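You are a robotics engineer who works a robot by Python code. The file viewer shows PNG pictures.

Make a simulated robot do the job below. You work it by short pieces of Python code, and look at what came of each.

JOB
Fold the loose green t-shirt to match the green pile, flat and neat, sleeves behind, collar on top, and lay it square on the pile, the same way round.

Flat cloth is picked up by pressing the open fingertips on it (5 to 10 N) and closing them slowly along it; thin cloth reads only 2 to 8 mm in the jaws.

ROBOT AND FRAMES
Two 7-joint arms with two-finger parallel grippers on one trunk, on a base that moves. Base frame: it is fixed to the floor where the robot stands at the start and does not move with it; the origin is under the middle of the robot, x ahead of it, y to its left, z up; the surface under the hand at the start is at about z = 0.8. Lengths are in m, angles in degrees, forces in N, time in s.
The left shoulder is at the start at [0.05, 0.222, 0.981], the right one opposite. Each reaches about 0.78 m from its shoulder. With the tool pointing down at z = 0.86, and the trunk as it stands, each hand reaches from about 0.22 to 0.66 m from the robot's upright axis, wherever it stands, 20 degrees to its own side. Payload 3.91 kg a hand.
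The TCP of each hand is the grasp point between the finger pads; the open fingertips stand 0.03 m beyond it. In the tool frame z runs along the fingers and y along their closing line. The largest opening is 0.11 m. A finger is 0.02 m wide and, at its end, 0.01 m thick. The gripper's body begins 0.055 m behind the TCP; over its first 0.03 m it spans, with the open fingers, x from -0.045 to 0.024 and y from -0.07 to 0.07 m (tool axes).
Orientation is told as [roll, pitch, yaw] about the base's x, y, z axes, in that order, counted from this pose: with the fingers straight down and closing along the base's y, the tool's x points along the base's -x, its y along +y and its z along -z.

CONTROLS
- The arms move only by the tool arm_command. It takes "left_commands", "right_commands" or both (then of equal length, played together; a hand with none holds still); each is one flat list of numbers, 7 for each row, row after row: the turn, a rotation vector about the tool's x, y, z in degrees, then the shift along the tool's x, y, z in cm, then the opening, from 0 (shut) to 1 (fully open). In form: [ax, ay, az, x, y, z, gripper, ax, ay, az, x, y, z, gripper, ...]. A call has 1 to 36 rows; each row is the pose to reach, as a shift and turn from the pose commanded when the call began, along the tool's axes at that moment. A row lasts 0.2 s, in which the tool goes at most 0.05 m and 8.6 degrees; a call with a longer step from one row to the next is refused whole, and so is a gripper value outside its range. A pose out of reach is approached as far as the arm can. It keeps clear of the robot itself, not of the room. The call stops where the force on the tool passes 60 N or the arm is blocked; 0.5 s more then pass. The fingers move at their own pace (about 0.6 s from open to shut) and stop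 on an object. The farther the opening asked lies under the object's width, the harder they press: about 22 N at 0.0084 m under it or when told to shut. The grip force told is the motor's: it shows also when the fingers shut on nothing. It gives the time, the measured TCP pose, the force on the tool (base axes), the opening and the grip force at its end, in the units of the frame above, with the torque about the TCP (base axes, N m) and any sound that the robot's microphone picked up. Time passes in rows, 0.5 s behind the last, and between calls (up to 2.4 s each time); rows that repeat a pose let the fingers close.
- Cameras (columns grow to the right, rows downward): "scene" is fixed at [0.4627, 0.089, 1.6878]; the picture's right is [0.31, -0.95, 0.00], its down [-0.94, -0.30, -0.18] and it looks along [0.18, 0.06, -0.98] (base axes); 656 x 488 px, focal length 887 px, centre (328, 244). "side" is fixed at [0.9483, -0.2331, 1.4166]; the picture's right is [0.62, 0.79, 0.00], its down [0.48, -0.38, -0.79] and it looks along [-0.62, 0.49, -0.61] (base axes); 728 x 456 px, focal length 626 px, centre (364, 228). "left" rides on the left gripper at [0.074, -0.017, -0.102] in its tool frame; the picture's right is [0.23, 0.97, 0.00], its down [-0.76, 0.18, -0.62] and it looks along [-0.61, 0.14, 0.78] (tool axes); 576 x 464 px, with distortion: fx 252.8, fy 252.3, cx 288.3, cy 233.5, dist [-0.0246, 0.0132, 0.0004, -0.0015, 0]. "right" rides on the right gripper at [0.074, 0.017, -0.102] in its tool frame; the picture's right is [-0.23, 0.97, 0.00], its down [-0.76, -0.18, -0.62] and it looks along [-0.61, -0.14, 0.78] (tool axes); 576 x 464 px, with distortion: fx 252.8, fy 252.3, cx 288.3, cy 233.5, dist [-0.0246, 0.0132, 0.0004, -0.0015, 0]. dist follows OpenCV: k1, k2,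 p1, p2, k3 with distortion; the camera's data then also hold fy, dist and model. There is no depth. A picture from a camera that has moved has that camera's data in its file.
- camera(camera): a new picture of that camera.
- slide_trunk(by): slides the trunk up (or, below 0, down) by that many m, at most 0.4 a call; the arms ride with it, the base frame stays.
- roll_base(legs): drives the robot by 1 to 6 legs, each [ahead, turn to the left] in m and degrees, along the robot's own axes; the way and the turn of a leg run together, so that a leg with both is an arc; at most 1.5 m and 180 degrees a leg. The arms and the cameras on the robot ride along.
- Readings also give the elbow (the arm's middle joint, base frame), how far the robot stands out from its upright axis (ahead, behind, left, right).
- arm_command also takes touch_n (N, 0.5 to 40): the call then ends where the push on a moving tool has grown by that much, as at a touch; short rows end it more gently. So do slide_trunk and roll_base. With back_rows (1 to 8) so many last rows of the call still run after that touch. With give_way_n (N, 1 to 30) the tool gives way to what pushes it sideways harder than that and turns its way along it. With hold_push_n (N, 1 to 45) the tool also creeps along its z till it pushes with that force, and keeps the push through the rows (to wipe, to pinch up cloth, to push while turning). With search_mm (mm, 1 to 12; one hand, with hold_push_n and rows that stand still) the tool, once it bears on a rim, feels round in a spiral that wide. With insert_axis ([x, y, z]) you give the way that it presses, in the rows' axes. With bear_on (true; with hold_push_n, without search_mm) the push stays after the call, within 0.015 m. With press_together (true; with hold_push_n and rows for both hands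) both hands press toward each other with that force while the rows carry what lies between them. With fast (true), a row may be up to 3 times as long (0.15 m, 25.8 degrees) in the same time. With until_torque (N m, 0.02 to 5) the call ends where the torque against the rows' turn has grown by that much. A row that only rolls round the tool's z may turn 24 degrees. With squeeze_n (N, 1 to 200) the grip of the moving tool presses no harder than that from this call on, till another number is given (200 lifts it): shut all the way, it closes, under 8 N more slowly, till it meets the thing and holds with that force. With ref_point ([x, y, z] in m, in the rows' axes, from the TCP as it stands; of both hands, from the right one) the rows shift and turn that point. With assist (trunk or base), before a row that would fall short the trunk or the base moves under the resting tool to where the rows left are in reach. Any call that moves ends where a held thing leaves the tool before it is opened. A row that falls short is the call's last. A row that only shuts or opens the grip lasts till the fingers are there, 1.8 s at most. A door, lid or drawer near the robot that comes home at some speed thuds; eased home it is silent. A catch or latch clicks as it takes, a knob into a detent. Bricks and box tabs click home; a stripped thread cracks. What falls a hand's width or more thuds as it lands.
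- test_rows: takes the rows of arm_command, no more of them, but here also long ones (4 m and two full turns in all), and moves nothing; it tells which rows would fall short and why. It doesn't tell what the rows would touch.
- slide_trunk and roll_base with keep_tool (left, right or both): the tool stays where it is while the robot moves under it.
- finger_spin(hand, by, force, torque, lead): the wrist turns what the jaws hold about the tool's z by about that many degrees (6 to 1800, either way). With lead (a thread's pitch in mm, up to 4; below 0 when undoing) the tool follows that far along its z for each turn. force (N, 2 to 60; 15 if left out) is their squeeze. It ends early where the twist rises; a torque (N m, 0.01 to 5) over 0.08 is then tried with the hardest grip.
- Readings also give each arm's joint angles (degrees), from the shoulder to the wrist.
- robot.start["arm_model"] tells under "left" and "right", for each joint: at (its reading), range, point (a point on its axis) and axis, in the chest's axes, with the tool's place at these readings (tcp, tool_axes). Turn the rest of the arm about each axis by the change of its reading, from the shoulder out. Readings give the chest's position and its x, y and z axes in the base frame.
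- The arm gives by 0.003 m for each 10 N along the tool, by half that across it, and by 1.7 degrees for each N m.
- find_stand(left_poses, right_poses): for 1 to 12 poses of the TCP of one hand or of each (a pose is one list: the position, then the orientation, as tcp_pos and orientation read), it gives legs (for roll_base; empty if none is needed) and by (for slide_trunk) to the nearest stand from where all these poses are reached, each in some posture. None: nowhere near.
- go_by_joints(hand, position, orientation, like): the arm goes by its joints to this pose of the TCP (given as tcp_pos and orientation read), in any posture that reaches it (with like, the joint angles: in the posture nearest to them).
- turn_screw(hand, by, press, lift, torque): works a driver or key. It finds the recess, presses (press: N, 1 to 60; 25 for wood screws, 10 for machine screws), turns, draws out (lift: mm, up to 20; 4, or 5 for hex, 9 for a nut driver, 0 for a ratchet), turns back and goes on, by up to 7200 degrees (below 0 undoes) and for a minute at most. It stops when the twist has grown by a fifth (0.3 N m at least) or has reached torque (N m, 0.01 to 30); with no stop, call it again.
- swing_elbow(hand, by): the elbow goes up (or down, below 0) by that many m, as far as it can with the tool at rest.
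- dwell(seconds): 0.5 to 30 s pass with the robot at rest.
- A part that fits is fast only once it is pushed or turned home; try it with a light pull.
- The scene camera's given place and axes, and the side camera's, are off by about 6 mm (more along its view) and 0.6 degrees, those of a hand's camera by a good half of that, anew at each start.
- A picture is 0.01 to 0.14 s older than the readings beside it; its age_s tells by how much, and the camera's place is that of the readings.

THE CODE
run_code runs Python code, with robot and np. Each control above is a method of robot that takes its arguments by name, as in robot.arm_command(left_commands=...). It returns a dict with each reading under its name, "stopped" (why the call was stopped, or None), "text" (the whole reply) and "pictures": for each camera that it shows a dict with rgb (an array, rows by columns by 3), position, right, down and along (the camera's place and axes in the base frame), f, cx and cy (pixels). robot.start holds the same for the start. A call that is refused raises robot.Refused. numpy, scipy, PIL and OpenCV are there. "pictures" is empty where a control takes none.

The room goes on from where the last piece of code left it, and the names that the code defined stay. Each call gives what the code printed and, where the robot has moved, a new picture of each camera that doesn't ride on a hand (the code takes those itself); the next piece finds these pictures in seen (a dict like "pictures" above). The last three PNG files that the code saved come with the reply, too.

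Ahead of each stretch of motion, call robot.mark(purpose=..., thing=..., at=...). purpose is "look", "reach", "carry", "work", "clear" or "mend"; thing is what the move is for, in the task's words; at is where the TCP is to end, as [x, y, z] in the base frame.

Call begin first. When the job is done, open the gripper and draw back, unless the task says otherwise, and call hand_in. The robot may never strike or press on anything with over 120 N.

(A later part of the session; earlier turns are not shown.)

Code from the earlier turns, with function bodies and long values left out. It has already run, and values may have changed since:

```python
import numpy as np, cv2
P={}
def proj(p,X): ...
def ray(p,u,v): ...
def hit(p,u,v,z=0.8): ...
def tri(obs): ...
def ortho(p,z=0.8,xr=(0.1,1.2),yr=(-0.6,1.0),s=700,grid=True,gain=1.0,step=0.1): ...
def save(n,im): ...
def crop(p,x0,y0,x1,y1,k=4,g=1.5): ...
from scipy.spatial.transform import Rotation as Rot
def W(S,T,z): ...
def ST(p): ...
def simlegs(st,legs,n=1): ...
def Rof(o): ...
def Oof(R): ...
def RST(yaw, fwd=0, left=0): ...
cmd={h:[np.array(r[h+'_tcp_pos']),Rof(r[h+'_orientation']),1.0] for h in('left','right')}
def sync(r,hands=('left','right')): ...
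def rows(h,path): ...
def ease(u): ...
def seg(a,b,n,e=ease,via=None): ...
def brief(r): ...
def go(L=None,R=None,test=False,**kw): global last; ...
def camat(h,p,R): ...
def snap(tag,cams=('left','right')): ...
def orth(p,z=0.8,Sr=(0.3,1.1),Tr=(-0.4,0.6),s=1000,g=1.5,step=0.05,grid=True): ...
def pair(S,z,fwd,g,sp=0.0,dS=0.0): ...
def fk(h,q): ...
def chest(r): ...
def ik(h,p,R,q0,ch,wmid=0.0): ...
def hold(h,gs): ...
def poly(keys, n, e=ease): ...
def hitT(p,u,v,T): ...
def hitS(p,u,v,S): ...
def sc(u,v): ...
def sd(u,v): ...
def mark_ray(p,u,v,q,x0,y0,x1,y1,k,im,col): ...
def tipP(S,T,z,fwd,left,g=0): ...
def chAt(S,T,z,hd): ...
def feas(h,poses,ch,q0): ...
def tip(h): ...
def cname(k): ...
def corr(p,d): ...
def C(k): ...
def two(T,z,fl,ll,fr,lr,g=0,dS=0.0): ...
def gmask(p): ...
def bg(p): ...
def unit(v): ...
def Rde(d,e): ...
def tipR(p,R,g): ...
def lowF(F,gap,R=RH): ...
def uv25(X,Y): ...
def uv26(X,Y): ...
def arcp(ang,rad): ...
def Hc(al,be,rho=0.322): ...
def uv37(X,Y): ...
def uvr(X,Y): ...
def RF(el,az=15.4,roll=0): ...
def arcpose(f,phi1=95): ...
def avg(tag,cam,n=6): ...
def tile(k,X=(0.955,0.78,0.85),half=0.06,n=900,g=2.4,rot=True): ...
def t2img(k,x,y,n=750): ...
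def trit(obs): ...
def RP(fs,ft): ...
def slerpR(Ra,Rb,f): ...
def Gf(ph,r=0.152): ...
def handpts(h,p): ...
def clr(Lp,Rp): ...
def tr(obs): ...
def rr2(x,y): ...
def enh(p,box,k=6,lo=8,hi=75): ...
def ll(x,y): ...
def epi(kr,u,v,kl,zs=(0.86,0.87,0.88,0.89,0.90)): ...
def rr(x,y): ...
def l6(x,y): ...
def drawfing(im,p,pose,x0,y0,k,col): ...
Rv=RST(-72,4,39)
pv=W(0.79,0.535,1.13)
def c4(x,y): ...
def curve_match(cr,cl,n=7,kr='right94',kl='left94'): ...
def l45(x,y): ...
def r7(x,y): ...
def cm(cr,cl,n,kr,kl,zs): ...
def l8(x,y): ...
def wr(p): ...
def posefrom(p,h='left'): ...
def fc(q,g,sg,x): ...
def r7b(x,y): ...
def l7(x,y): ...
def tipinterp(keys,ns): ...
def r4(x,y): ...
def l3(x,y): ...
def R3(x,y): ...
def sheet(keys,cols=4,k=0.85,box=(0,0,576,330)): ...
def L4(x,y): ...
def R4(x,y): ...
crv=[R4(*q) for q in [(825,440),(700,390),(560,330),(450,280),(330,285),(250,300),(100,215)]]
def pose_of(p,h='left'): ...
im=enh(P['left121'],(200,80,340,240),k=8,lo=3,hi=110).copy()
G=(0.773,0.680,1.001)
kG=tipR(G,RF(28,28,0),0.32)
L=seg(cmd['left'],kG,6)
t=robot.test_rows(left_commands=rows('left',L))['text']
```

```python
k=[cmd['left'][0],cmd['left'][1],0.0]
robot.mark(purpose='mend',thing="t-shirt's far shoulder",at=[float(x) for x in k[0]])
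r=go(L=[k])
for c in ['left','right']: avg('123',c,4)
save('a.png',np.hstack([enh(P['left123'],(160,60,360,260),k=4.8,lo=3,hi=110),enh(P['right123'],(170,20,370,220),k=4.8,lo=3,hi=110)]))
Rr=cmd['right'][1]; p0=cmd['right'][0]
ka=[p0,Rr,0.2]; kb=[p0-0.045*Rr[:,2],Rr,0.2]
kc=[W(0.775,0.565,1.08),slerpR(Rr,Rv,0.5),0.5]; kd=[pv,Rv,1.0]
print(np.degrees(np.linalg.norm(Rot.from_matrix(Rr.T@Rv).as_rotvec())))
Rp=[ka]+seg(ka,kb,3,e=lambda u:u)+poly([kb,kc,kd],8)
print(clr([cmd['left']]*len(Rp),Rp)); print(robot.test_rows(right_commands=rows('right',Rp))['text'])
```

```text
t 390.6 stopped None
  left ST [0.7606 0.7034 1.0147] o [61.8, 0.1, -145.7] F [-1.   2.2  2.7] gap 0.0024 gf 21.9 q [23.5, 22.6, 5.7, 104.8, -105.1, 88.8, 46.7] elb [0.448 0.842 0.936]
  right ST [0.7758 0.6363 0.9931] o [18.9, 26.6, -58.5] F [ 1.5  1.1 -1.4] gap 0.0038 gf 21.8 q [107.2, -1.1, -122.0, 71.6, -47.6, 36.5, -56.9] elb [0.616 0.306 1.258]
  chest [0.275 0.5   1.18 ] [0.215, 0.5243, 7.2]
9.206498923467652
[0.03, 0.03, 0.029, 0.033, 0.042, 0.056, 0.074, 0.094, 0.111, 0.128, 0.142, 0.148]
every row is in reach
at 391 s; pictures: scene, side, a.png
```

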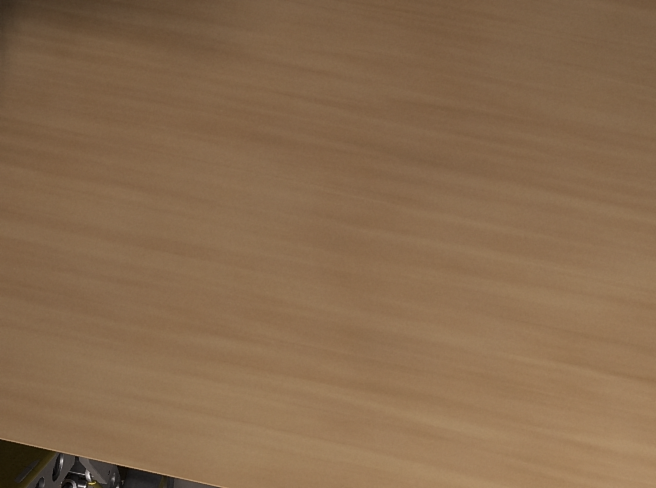

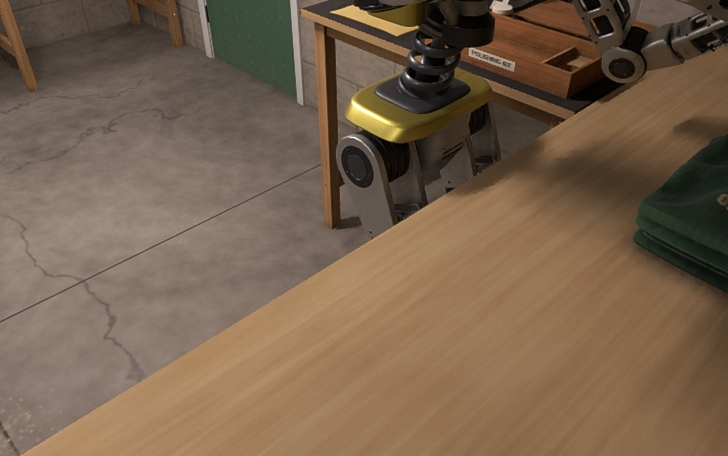

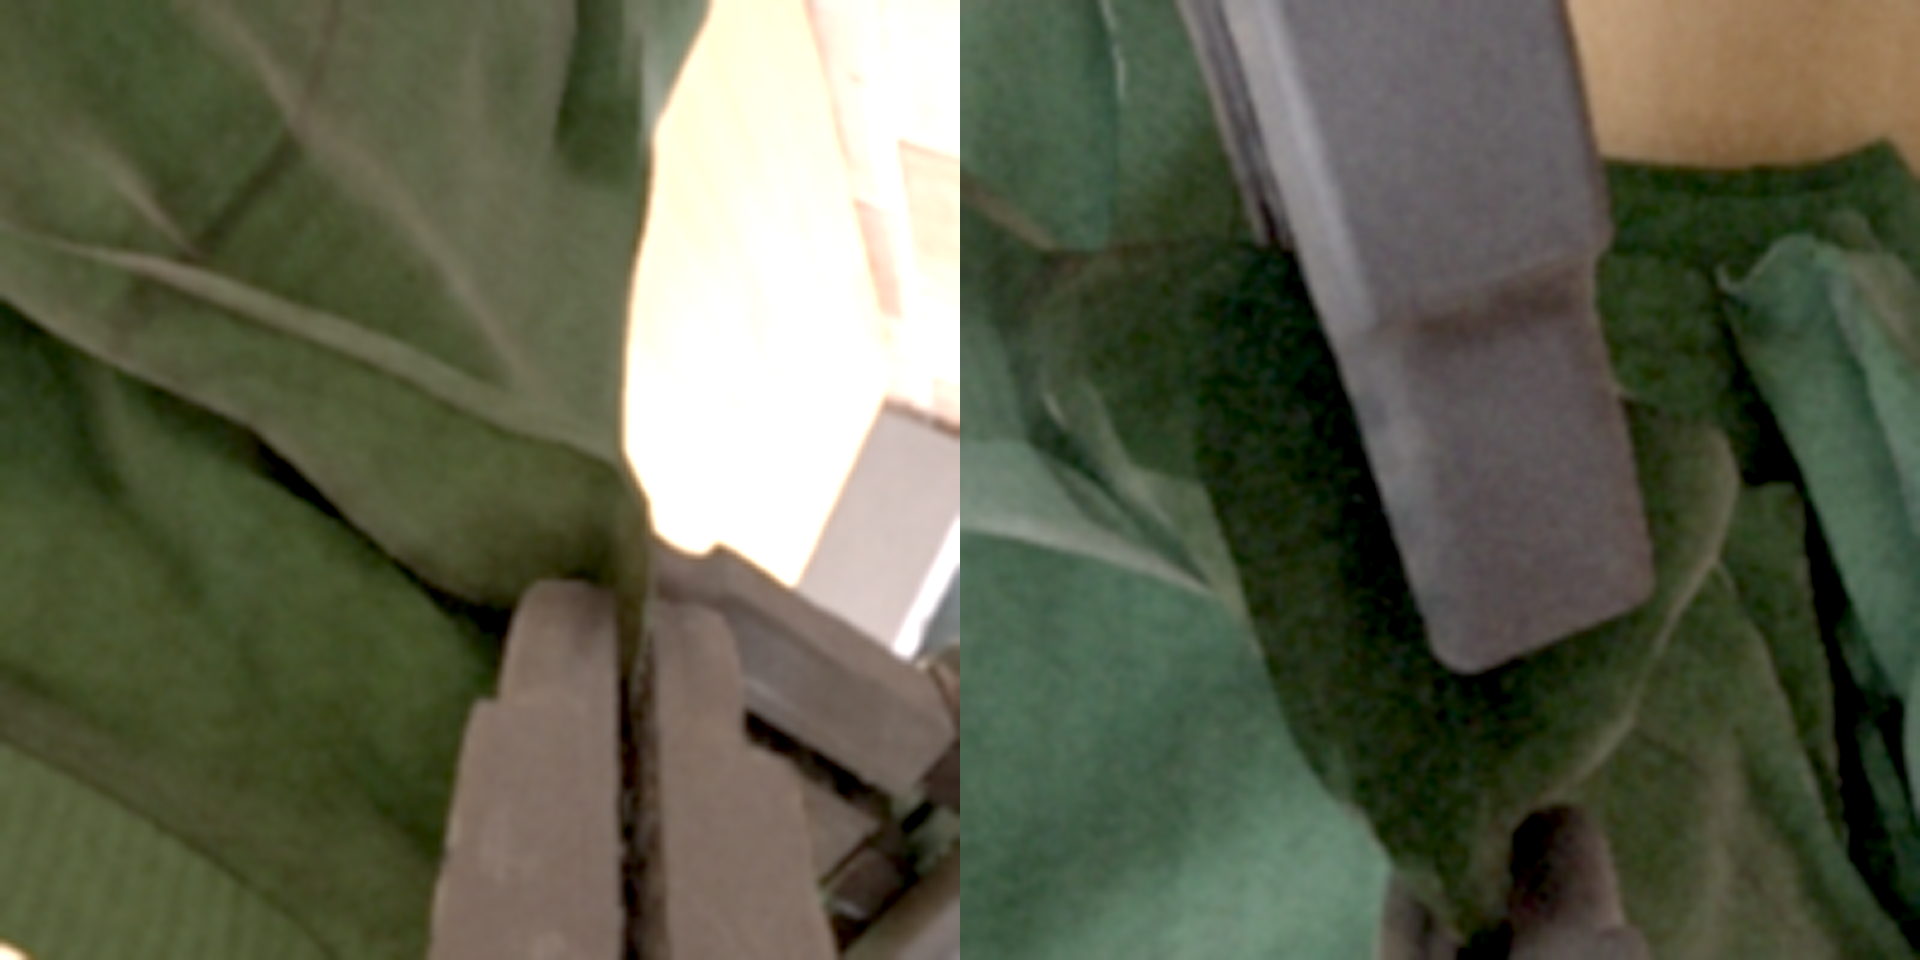

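```python
kc=[W(0.775,0.565,1.08),slerpR(Rr,Rv,0.5),0.35]; kd=[pv,Rv,0.5]
Rp=[ka]+seg(ka,kb,3,e=lambda u:u)+poly([kb,kc,kd],7)
t=robot.test_rows(right_commands=rows('right',Rp))['text']; print(t)
if t.startswith('every'):
    robot.mark(purpose='clear',thing="t-shirt's side fold",at=[float(x) for x in pv])
    r=go(R=Rp)
    for c in ['left','right']: avg('124',c,4)
    save('a.png',enh(P['right124'],(170,30,420,300),k=5,lo=3,hi=110))
    save('b.png',enh(P['left124'],(0,0,400,300),k=4,lo=3,hi=110))
```

```text
every row is in reach
t 394.0 stopped None
  left ST [0.7605 0.7035 1.0148] o [61.7, 0.1, -145.7] F [-0.9  2.4  2.5] gap 0.0024 gf 22.2 q [23.5, 22.7, 5.7, 104.8, -105.1, 88.9, 46.7] elb [0.448 0.843 0.936]
  right ST [0.7903 0.535  1.1301] o [17.7, 35.6, -61.5] F [ 1.7  1.1 -1.5] gap 0.0553 gf 0.0 q [116.6, 20.3, -112.4, 78.7, -38.6, 51.2, -63.6] elb [0.589 0.198 1.3  ]
  chest [0.275 0.5   1.179] [0.215, 0.5243, 7.3]
at 394 s; pictures: scene, side, a.png, b.png
```

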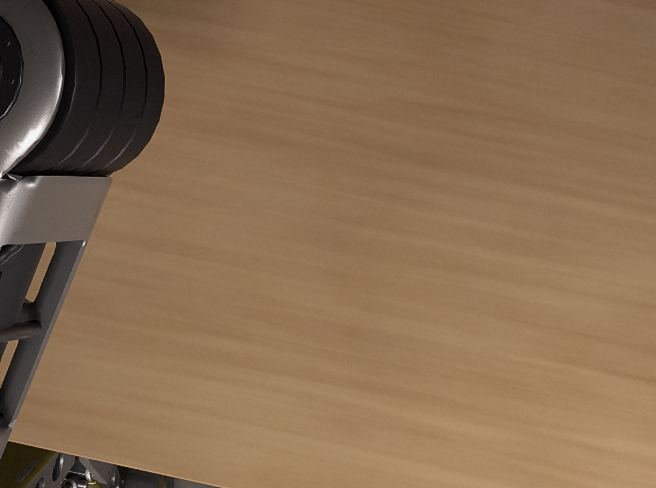

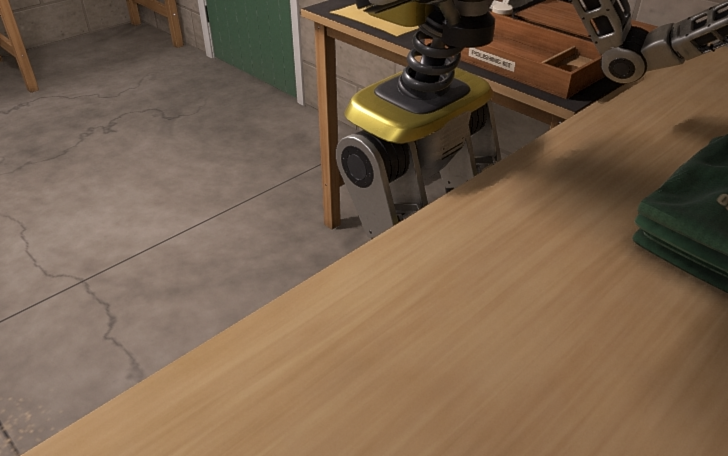

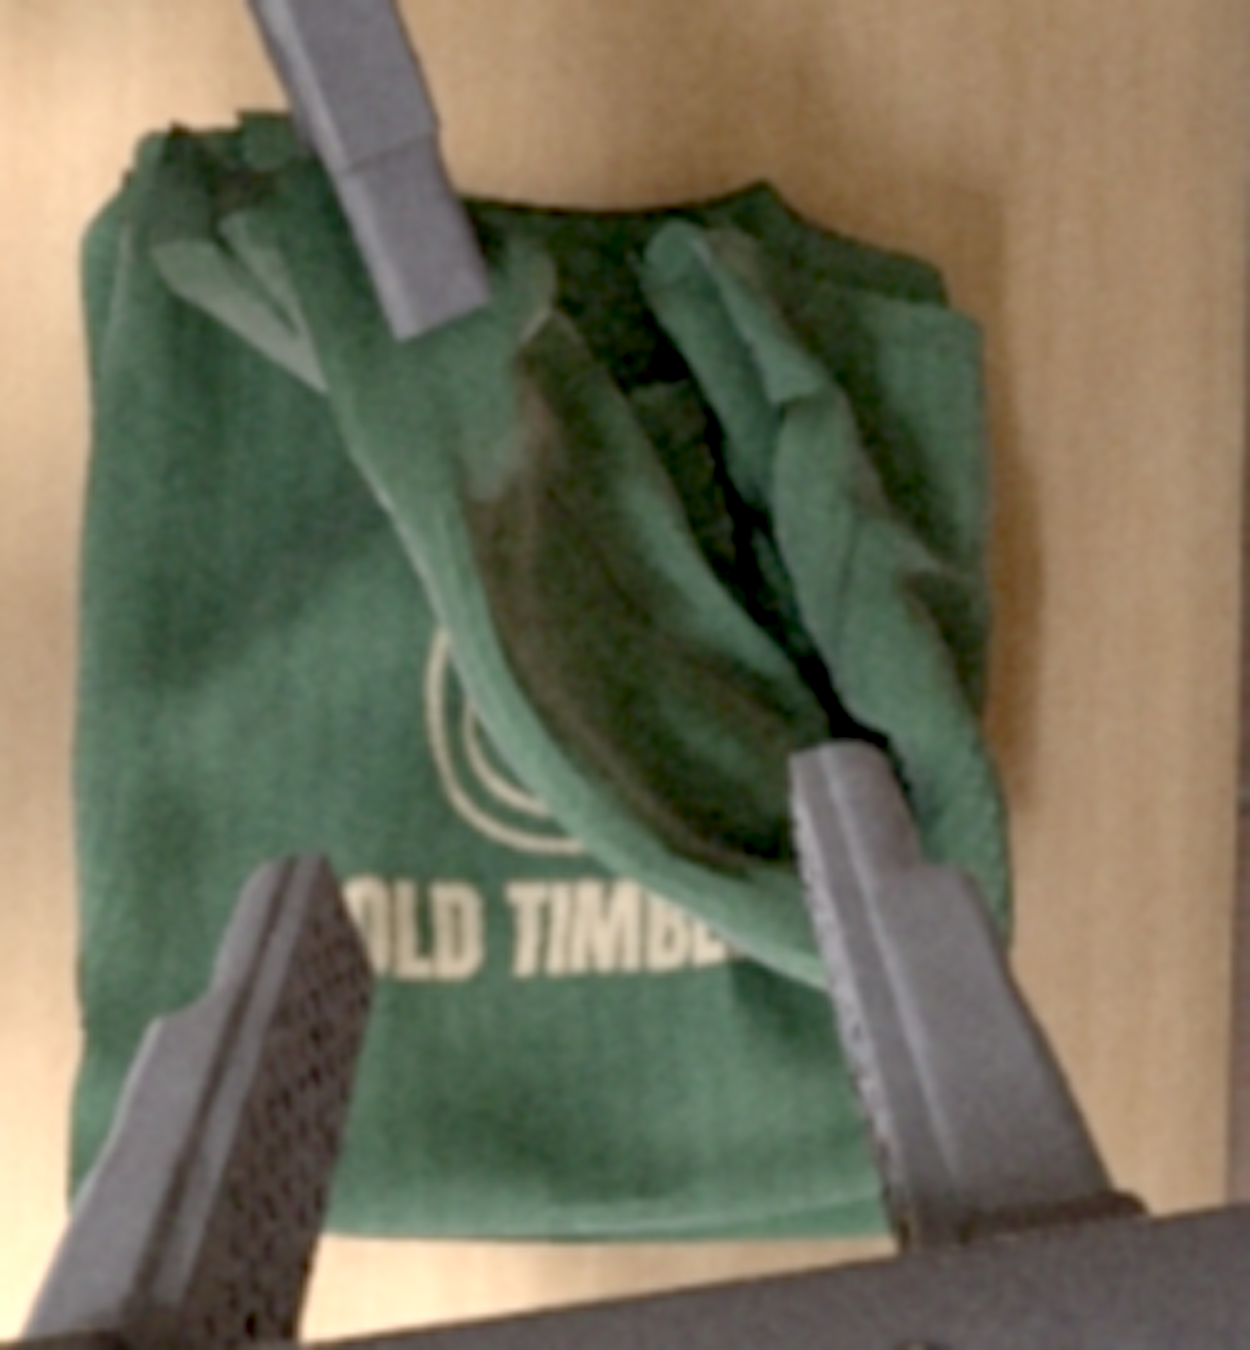

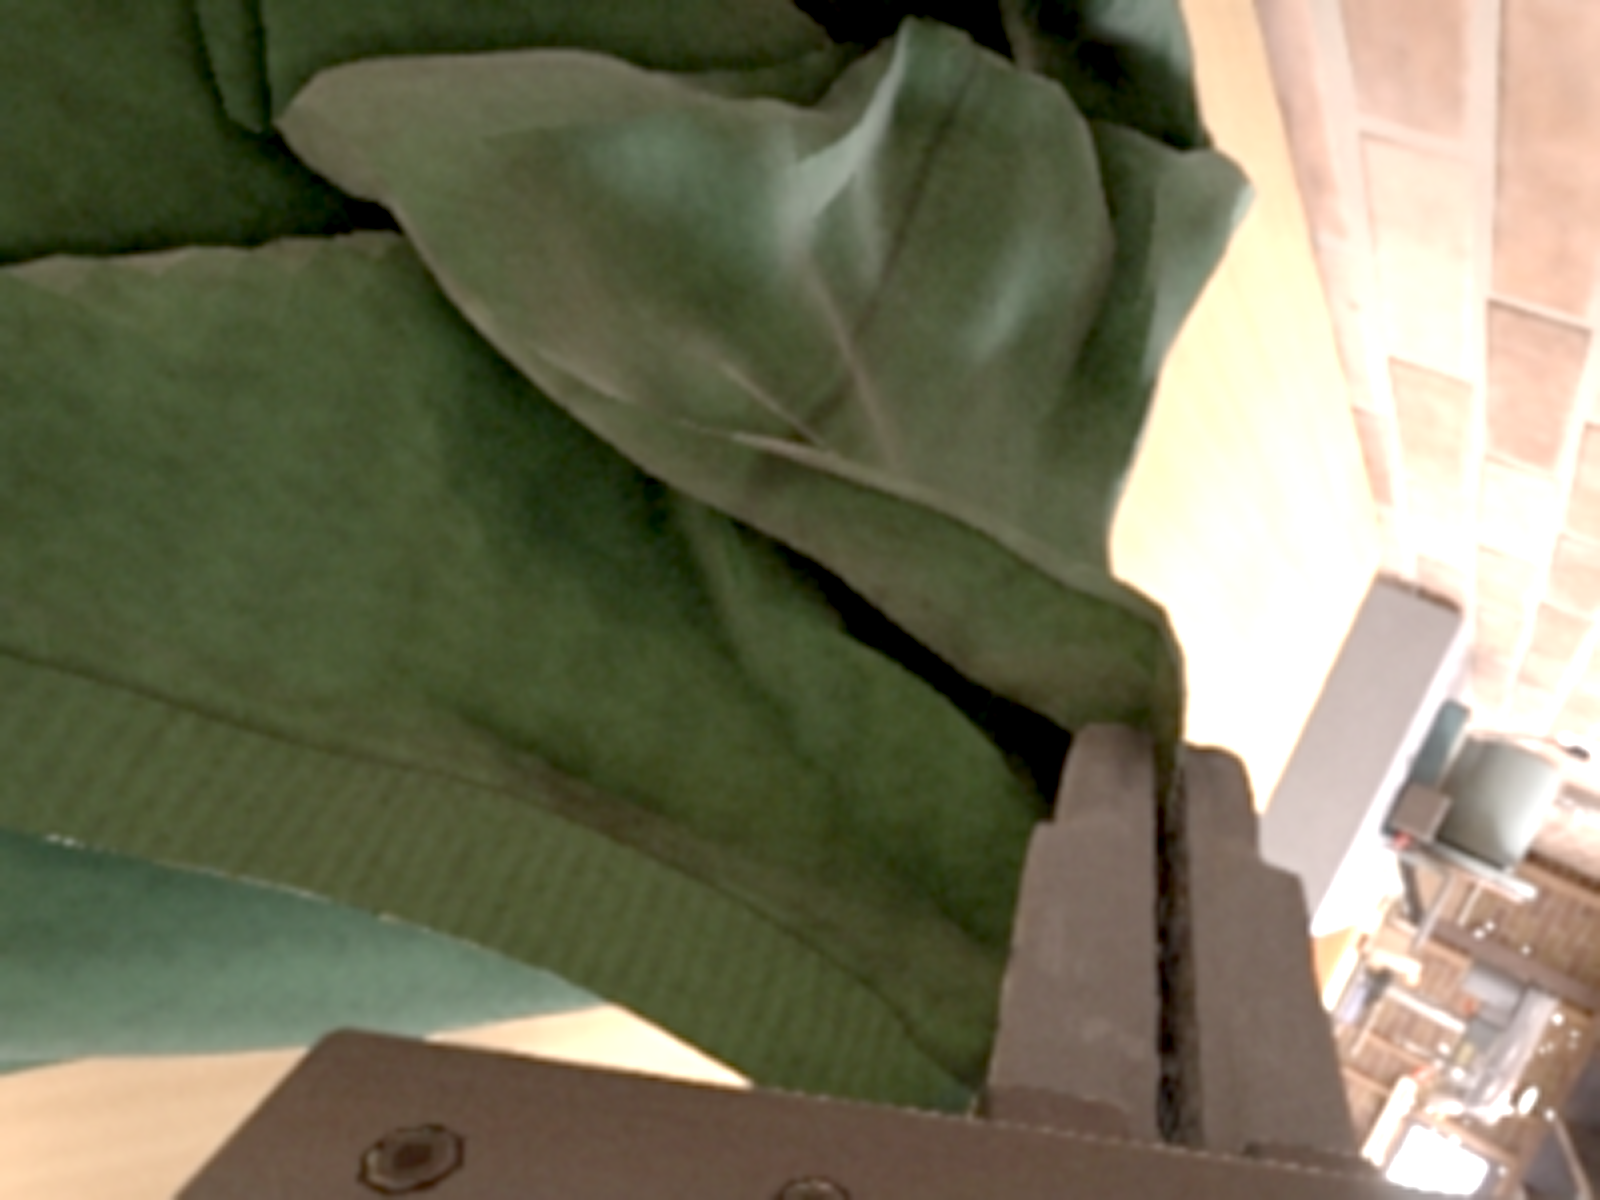

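```python
keys=[cmd['left'],tipR((0.83,0.722,0.998),RF(28,31),0),tipR((0.888,0.749,0.987),RF(28,34),0),tipR((0.918,0.763,0.968),RF(28,36),0)]
L=poly(keys,14)
print([wr(p) for p in L]); print(min(clr(L,[cmd['right']]*len(L))))
t=robot.test_rows(left_commands=rows('left',L))['text']; print(t)
if t.startswith('every'):
    robot.mark(purpose='mend',thing="t-shirt's far shoulder",at=[float(x) for x in L[-1][0]])
    r=go(L=L)
    for c in ['left','right']: avg('125',c,4)
    save('a.png',enh(P['right125'],(170,10,420,300),k=5,lo=3,hi=110))
    save('b.png',enh(P['left125'],(0,0,400,300),k=4,lo=3,hi=110))
```

```text
[0.39, 0.398, 0.408, 0.419, 0.431, 0.443, 0.456, 0.469, 0.482, 0.494, 0.504, 0.513, 0.521, 0.527]
0.15
every row is in reach
t 397.3 stopped None
  left ST [0.9022 0.7848 0.9821] o [61.8, 0.0, -137.7] F [-1.9  2.3  2.2] gap 0.0024 gf 22.7 q [46.8, 23.2, 1.1, 57.9, -108.2, 80.0, 25.3] elb [0.532 0.844 1.007]
  right ST [0.7902 0.535  1.1301] o [17.8, 35.6, -61.5] F [ 1.7  1.1 -1.2] gap 0.0553 gf 0.1 q [116.6, 20.4, -112.5, 78.8, -38.7, 51.0, -63.6] elb [0.589 0.198 1.301]
  chest [0.275 0.5   1.18 ] [0.215, 0.5243, 7.2]
at 398 s; pictures: scene, side, a.png, b.png
```

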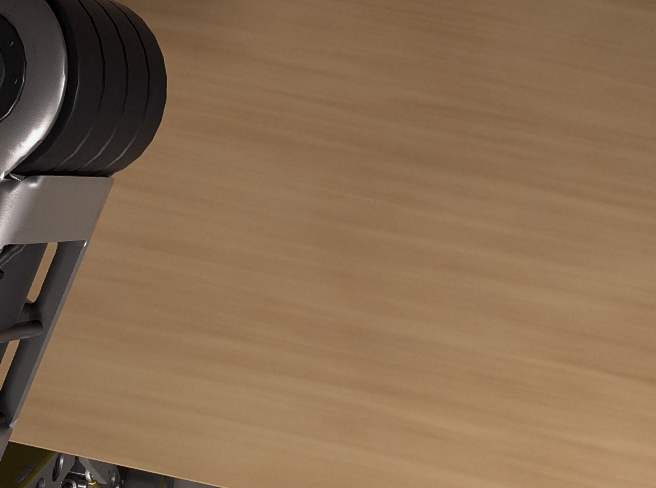

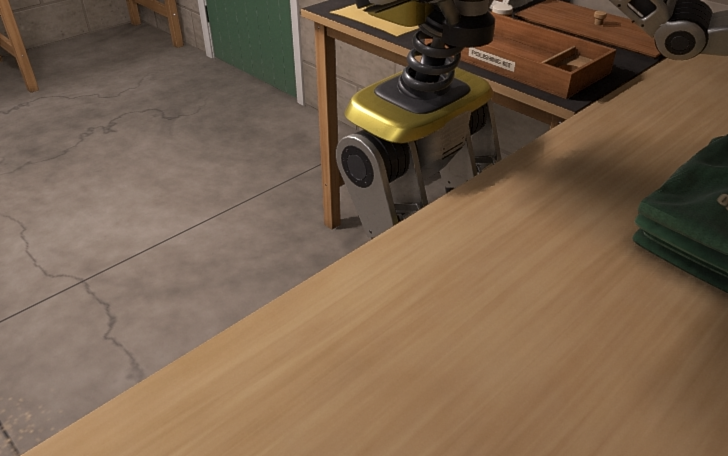

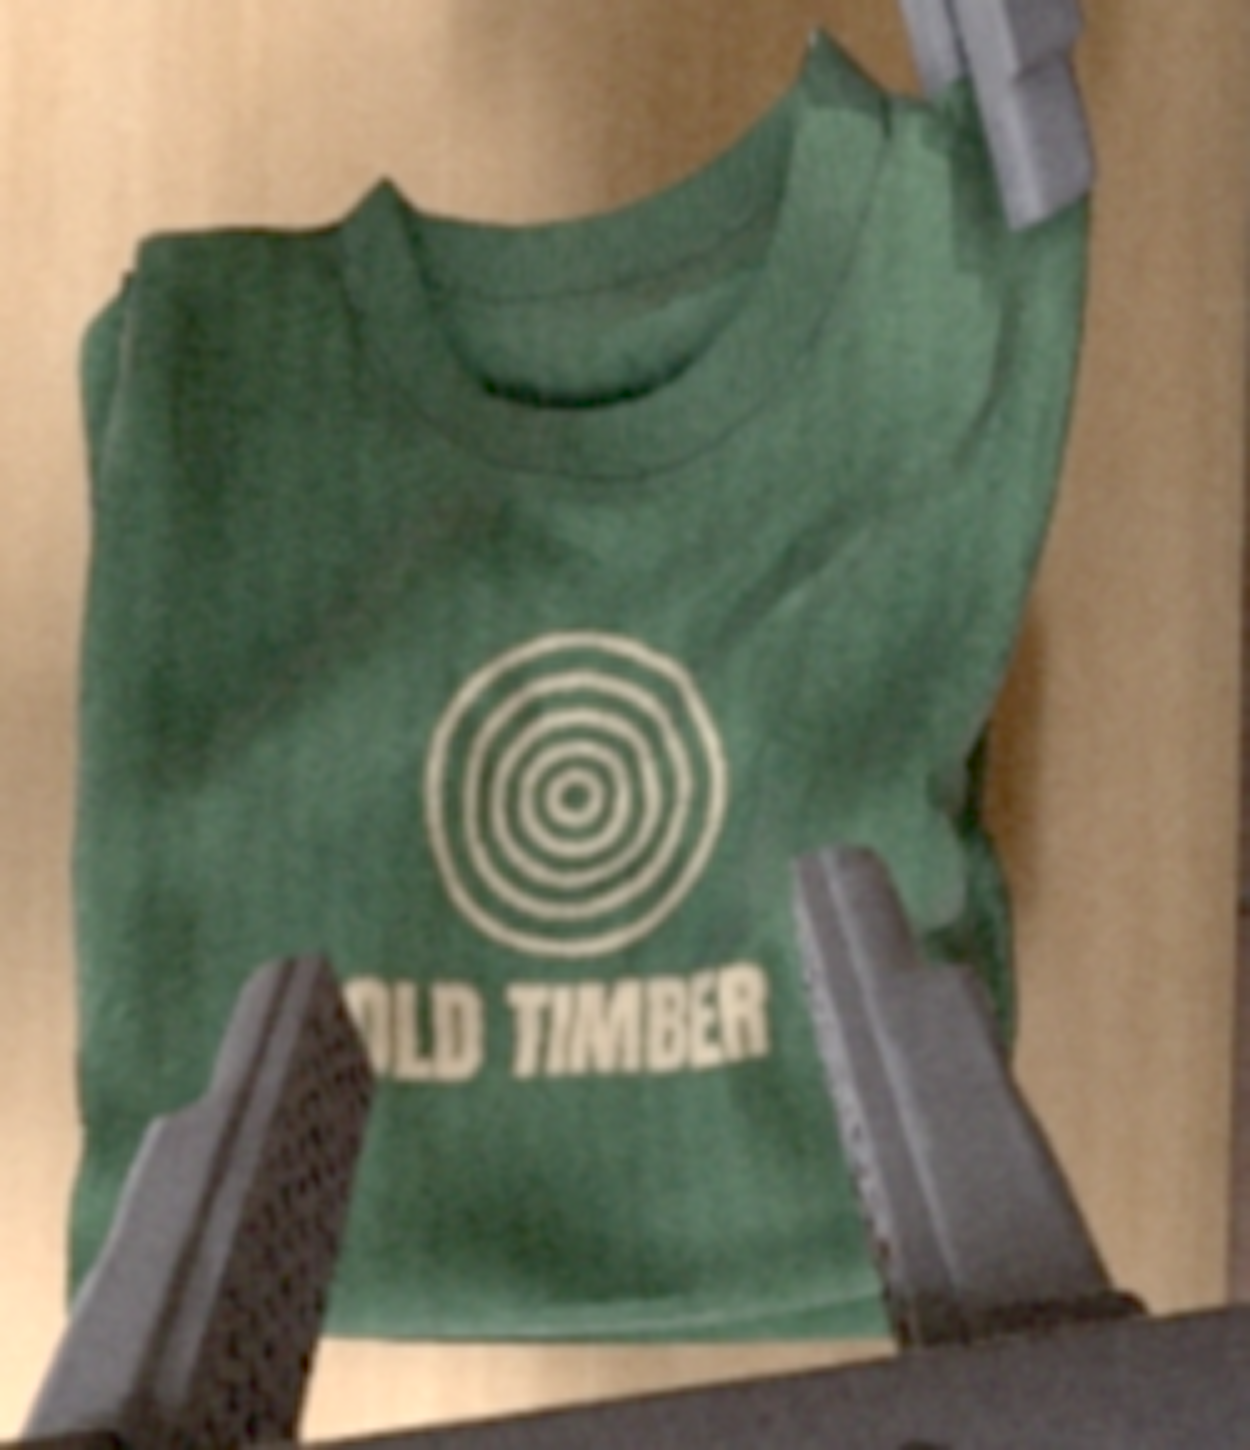

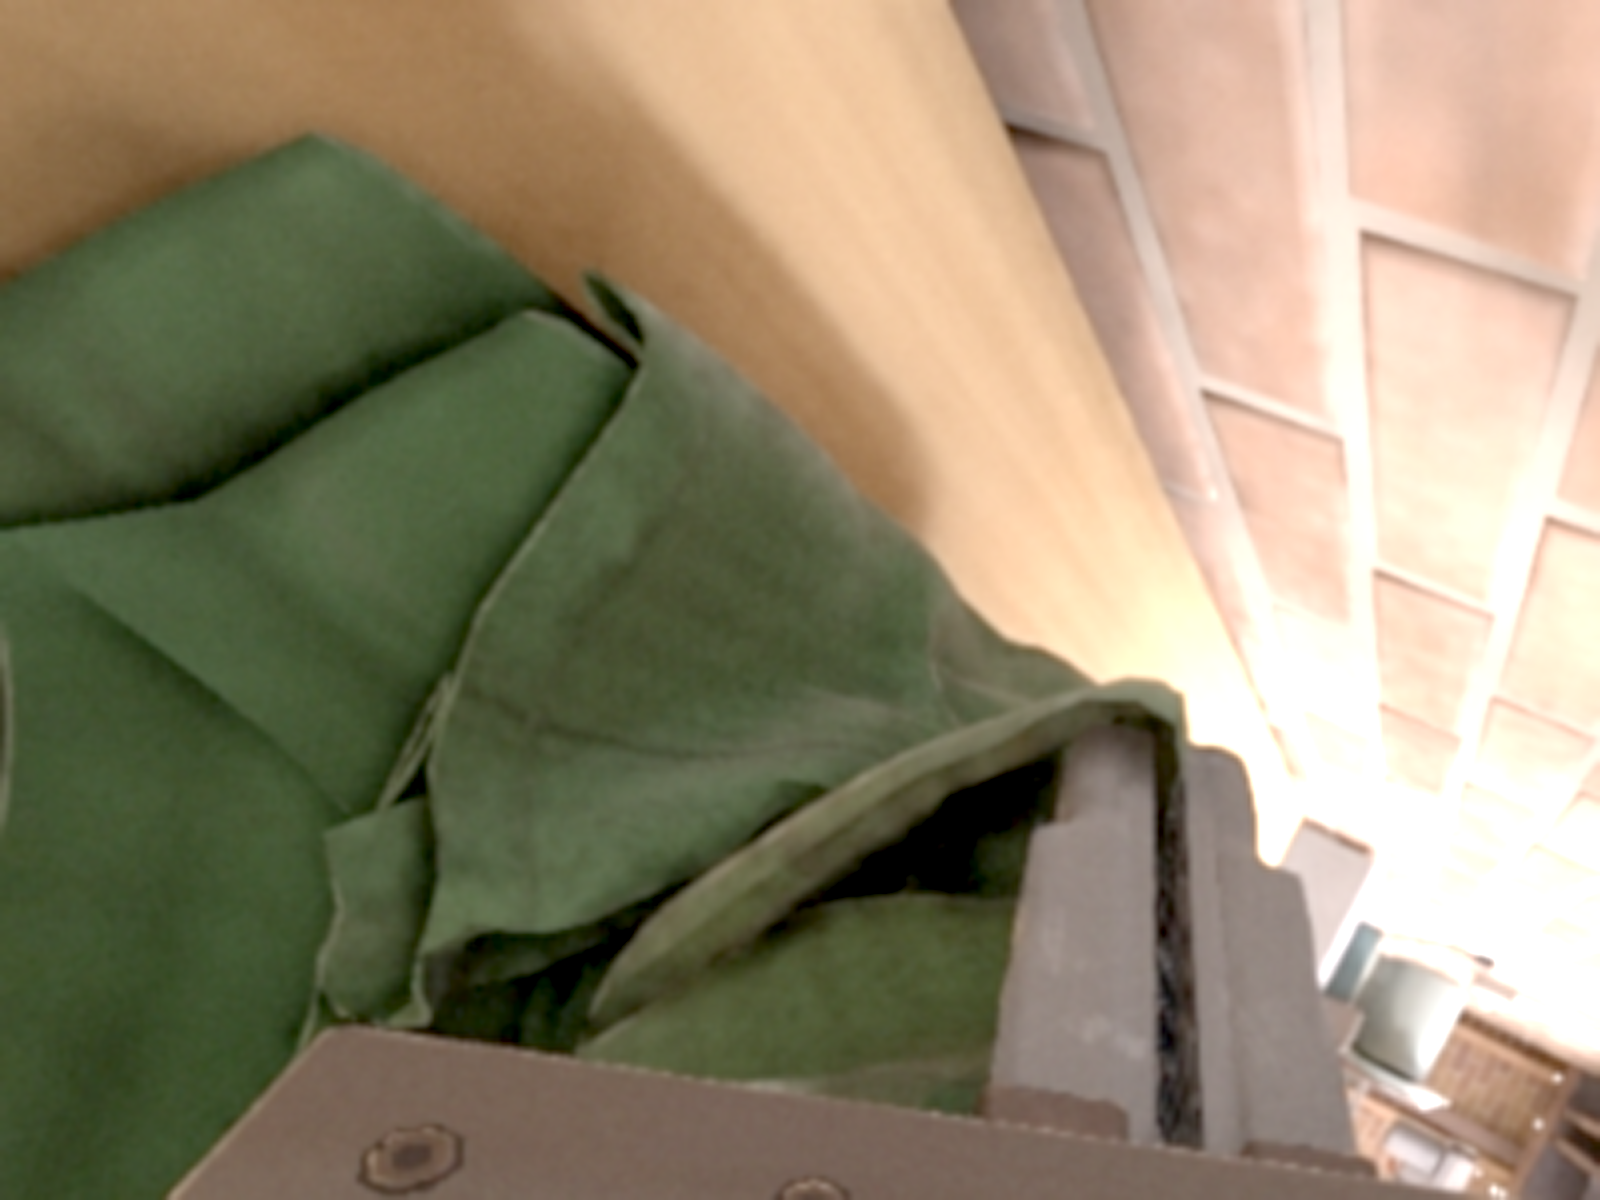

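```python
keys=[cmd['left'],tipR((0.931,0.776,0.932),RF(27.5,37),0),tipR((0.937,0.784,0.898),RF(26,37),0)]
L=poly(keys,9)
print([wr(p) for p in L])
t=robot.test_rows(left_commands=rows('left',L))['text']; print(t)
if t.startswith('every') and max(wr(p) for p in L)<=0.575:
    robot.mark(purpose='mend',thing="t-shirt's far shoulder",at=[float(x) for x in L[-1][0]])
    r=go(L=L)
    for c in ['left','right']: avg('126',c,4)
    save('a.png',enh(P['right126'],(170,10,420,300),k=5,lo=3,hi=110))
    save('b.png',enh(P['left126'],(0,0,400,300),k=4,lo=3,hi=110))
```

```text
[0.529, 0.533, 0.538, 0.543, 0.549, 0.554, 0.558, 0.562, 0.565]
every row is in reach
t 399.6 stopped None
  left ST [0.9213 0.8056 0.9116] o [64.1, 0.1, -137.1] F [-1.1  0.8  0.8] gap 0.0024 gf 22.2 q [52.8, 21.9, 1.7, 32.0, -104.4, 73.9, 4.5] elb [0.552 0.839 1.029]
  right ST [0.7903 0.535  1.13  ] o [17.8, 35.6, -61.5] F [ 1.7  1.  -1.1] gap 0.0553 gf 0.1 q [116.6, 20.4, -112.5, 78.8, -38.7, 51.0, -63.6] elb [0.589 0.198 1.301]
  chest [0.275 0.5   1.18 ] [0.215, 0.5243, 7.2]
at 400 s; pictures: scene, side, a.png, b.png
```

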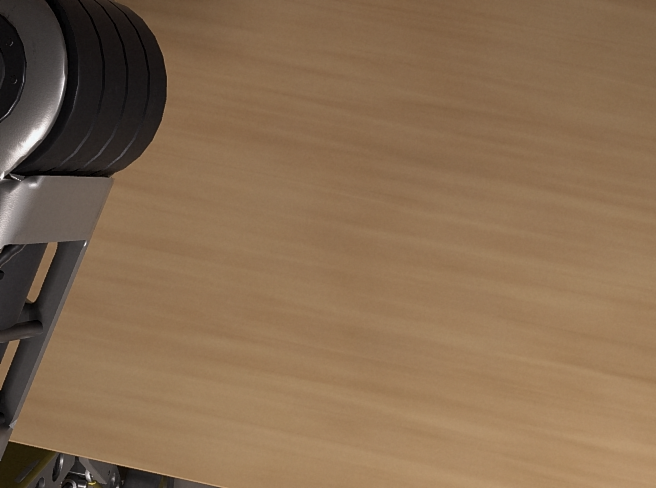

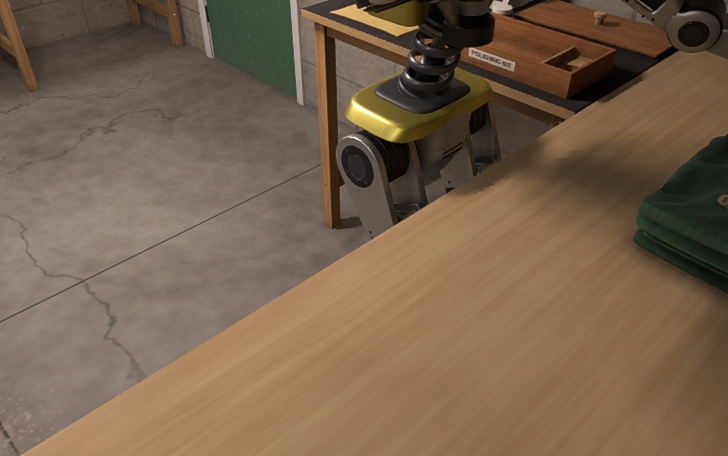

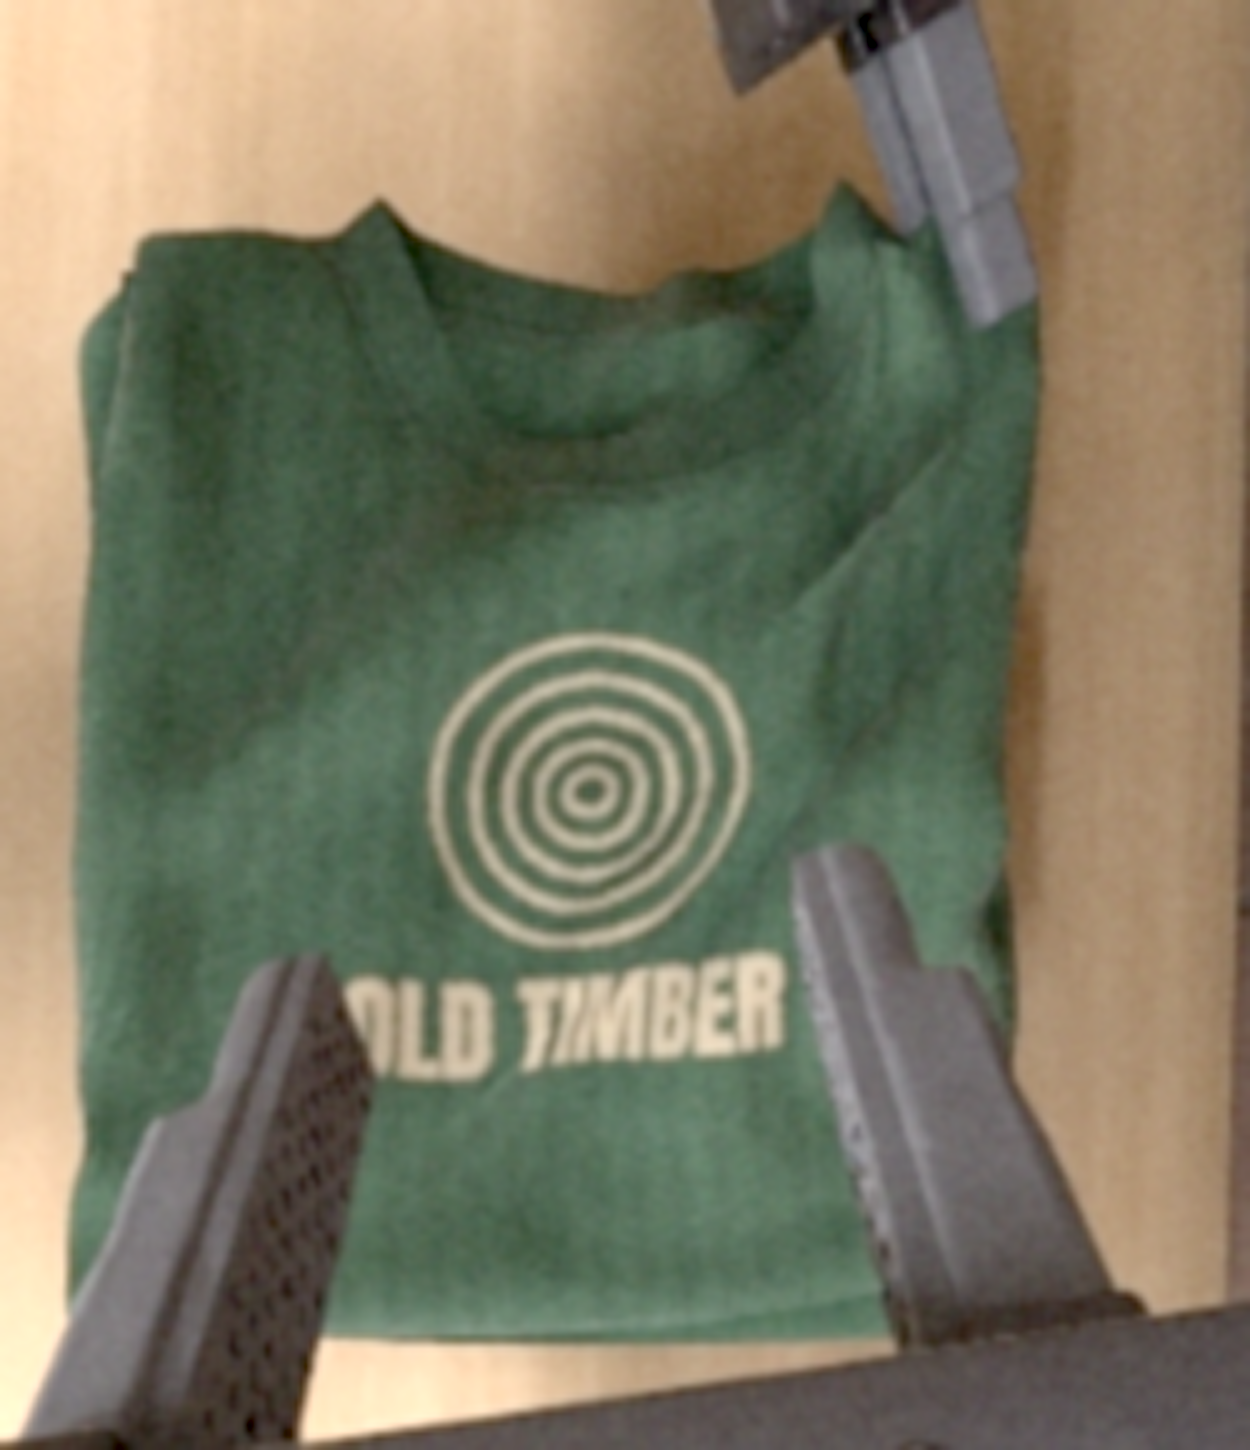

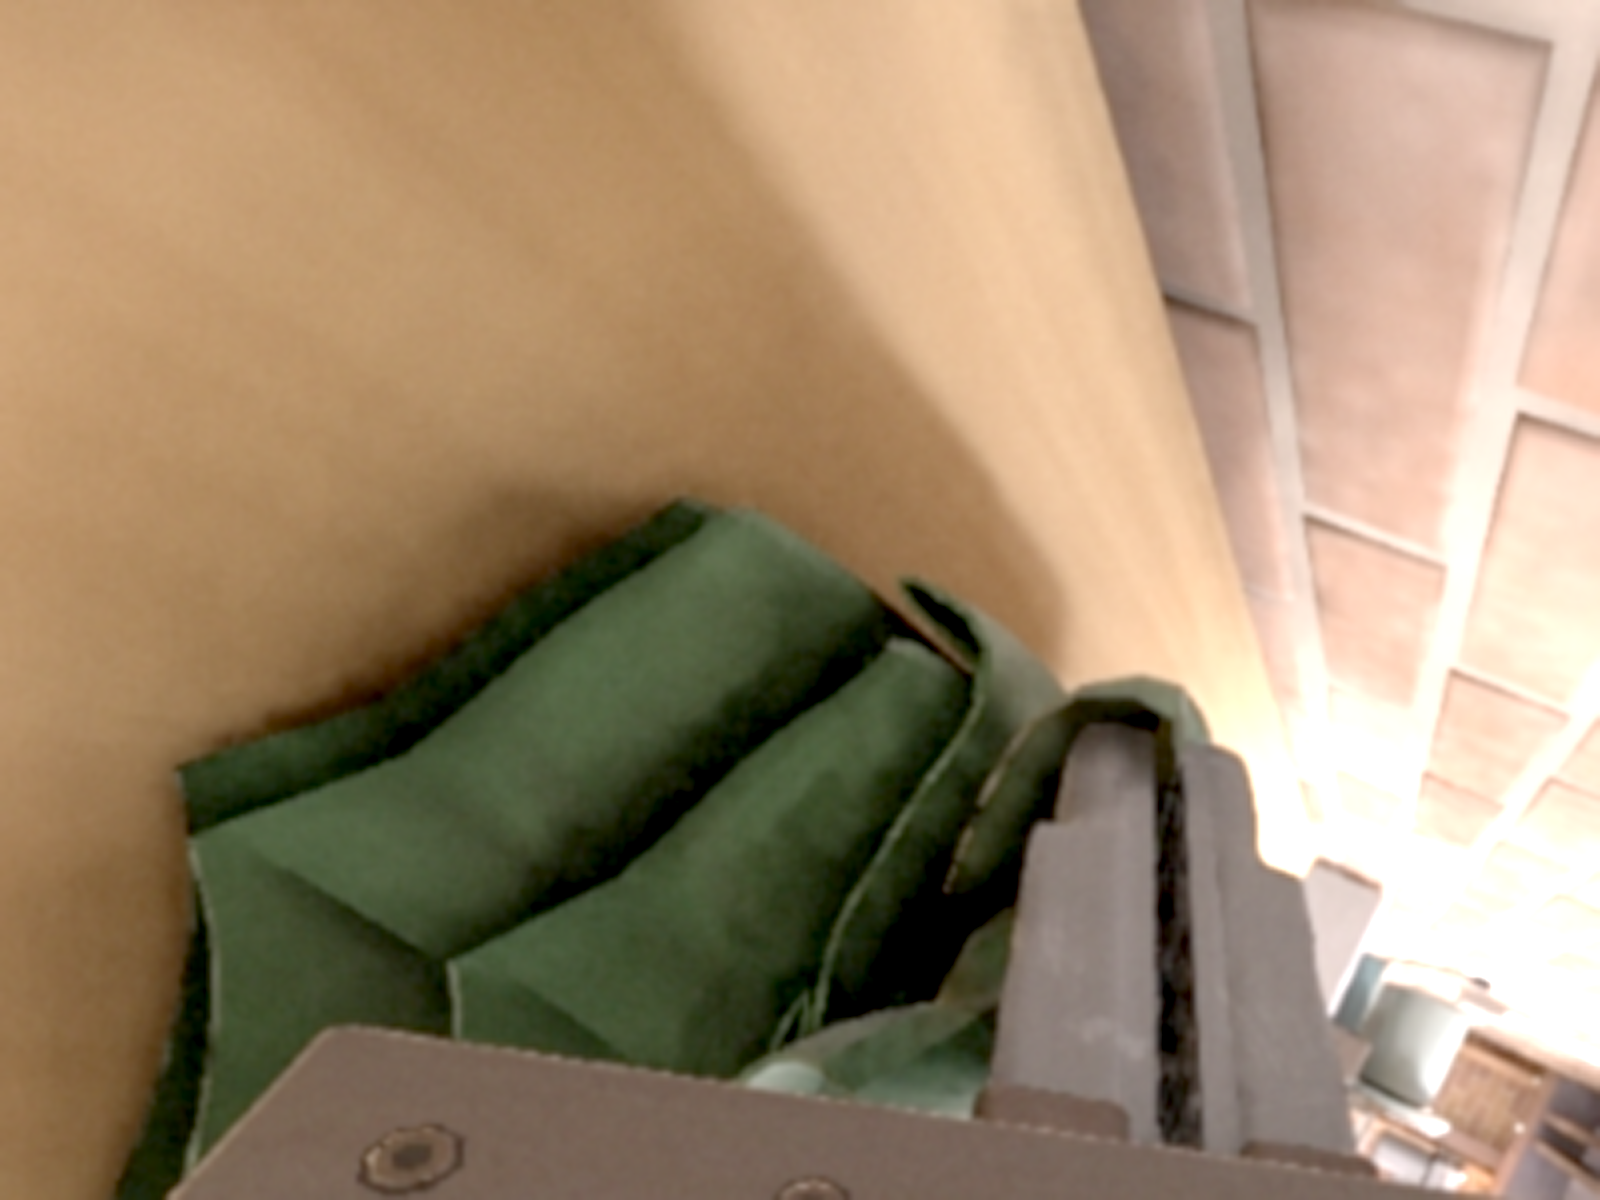

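```python
def cor(p):
    q=dict(p); q['cx']=p['cx']-4; q['cy']=p['cy']+5; return q
print({k:(v if np.ndim(v)==0 else '..') for k,v in P['right126'].items()})
im=orth(cor(P['right126']),0.885,(0.62,1.0),(0.42,0.88),3000,g=1.9,step=0.02)
save('a.png',im)
for nm,(x,y) in {'neck tip far':(842,180),'neck tip near':(380,198),'near corner':(145,238),'far edge':(1040,350),'far edge2':(1003,750),'far edge3':(1015,1000)}.items():
    print(nm,[np.round(ST(hit(P['right126'],170+x/5+4,10+y/5-5,z)),3) for z in (0.86,0.875,0.895)])
```

```text
{'position': '..', 'right': '..', 'down': '..', 'along': '..', 'f': 252.8, 'cx': 288.3, 'cy': 233.5, 'fy': 252.3, 'dist': '..', 'model': 'radial', 'age_s': 0.133, 'rgb': '..'}
neck tip far [array([0.902, 0.852, 0.86 ]), array([0.897, 0.84 , 0.875]), array([0.891, 0.824, 0.895])]
neck tip near [array([0.752, 0.83 , 0.86 ]), array([0.753, 0.819, 0.875]), array([0.754, 0.804, 0.895])]
near corner [array([0.681, 0.81 , 0.86 ]), array([0.684, 0.799, 0.875]), array([0.689, 0.785, 0.895])]
far edge [array([0.971, 0.802, 0.86 ]), array([0.964, 0.792, 0.875]), array([0.954, 0.778, 0.895])]
far edge2 [array([0.96 , 0.666, 0.86 ]), array([0.953, 0.661, 0.875]), array([0.944, 0.654, 0.895])]
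far edge3 [array([0.965, 0.583, 0.86 ]), array([0.958, 0.581, 0.875]), array([0.949, 0.579, 0.895])]
at 400 s; pictures: a.png
```

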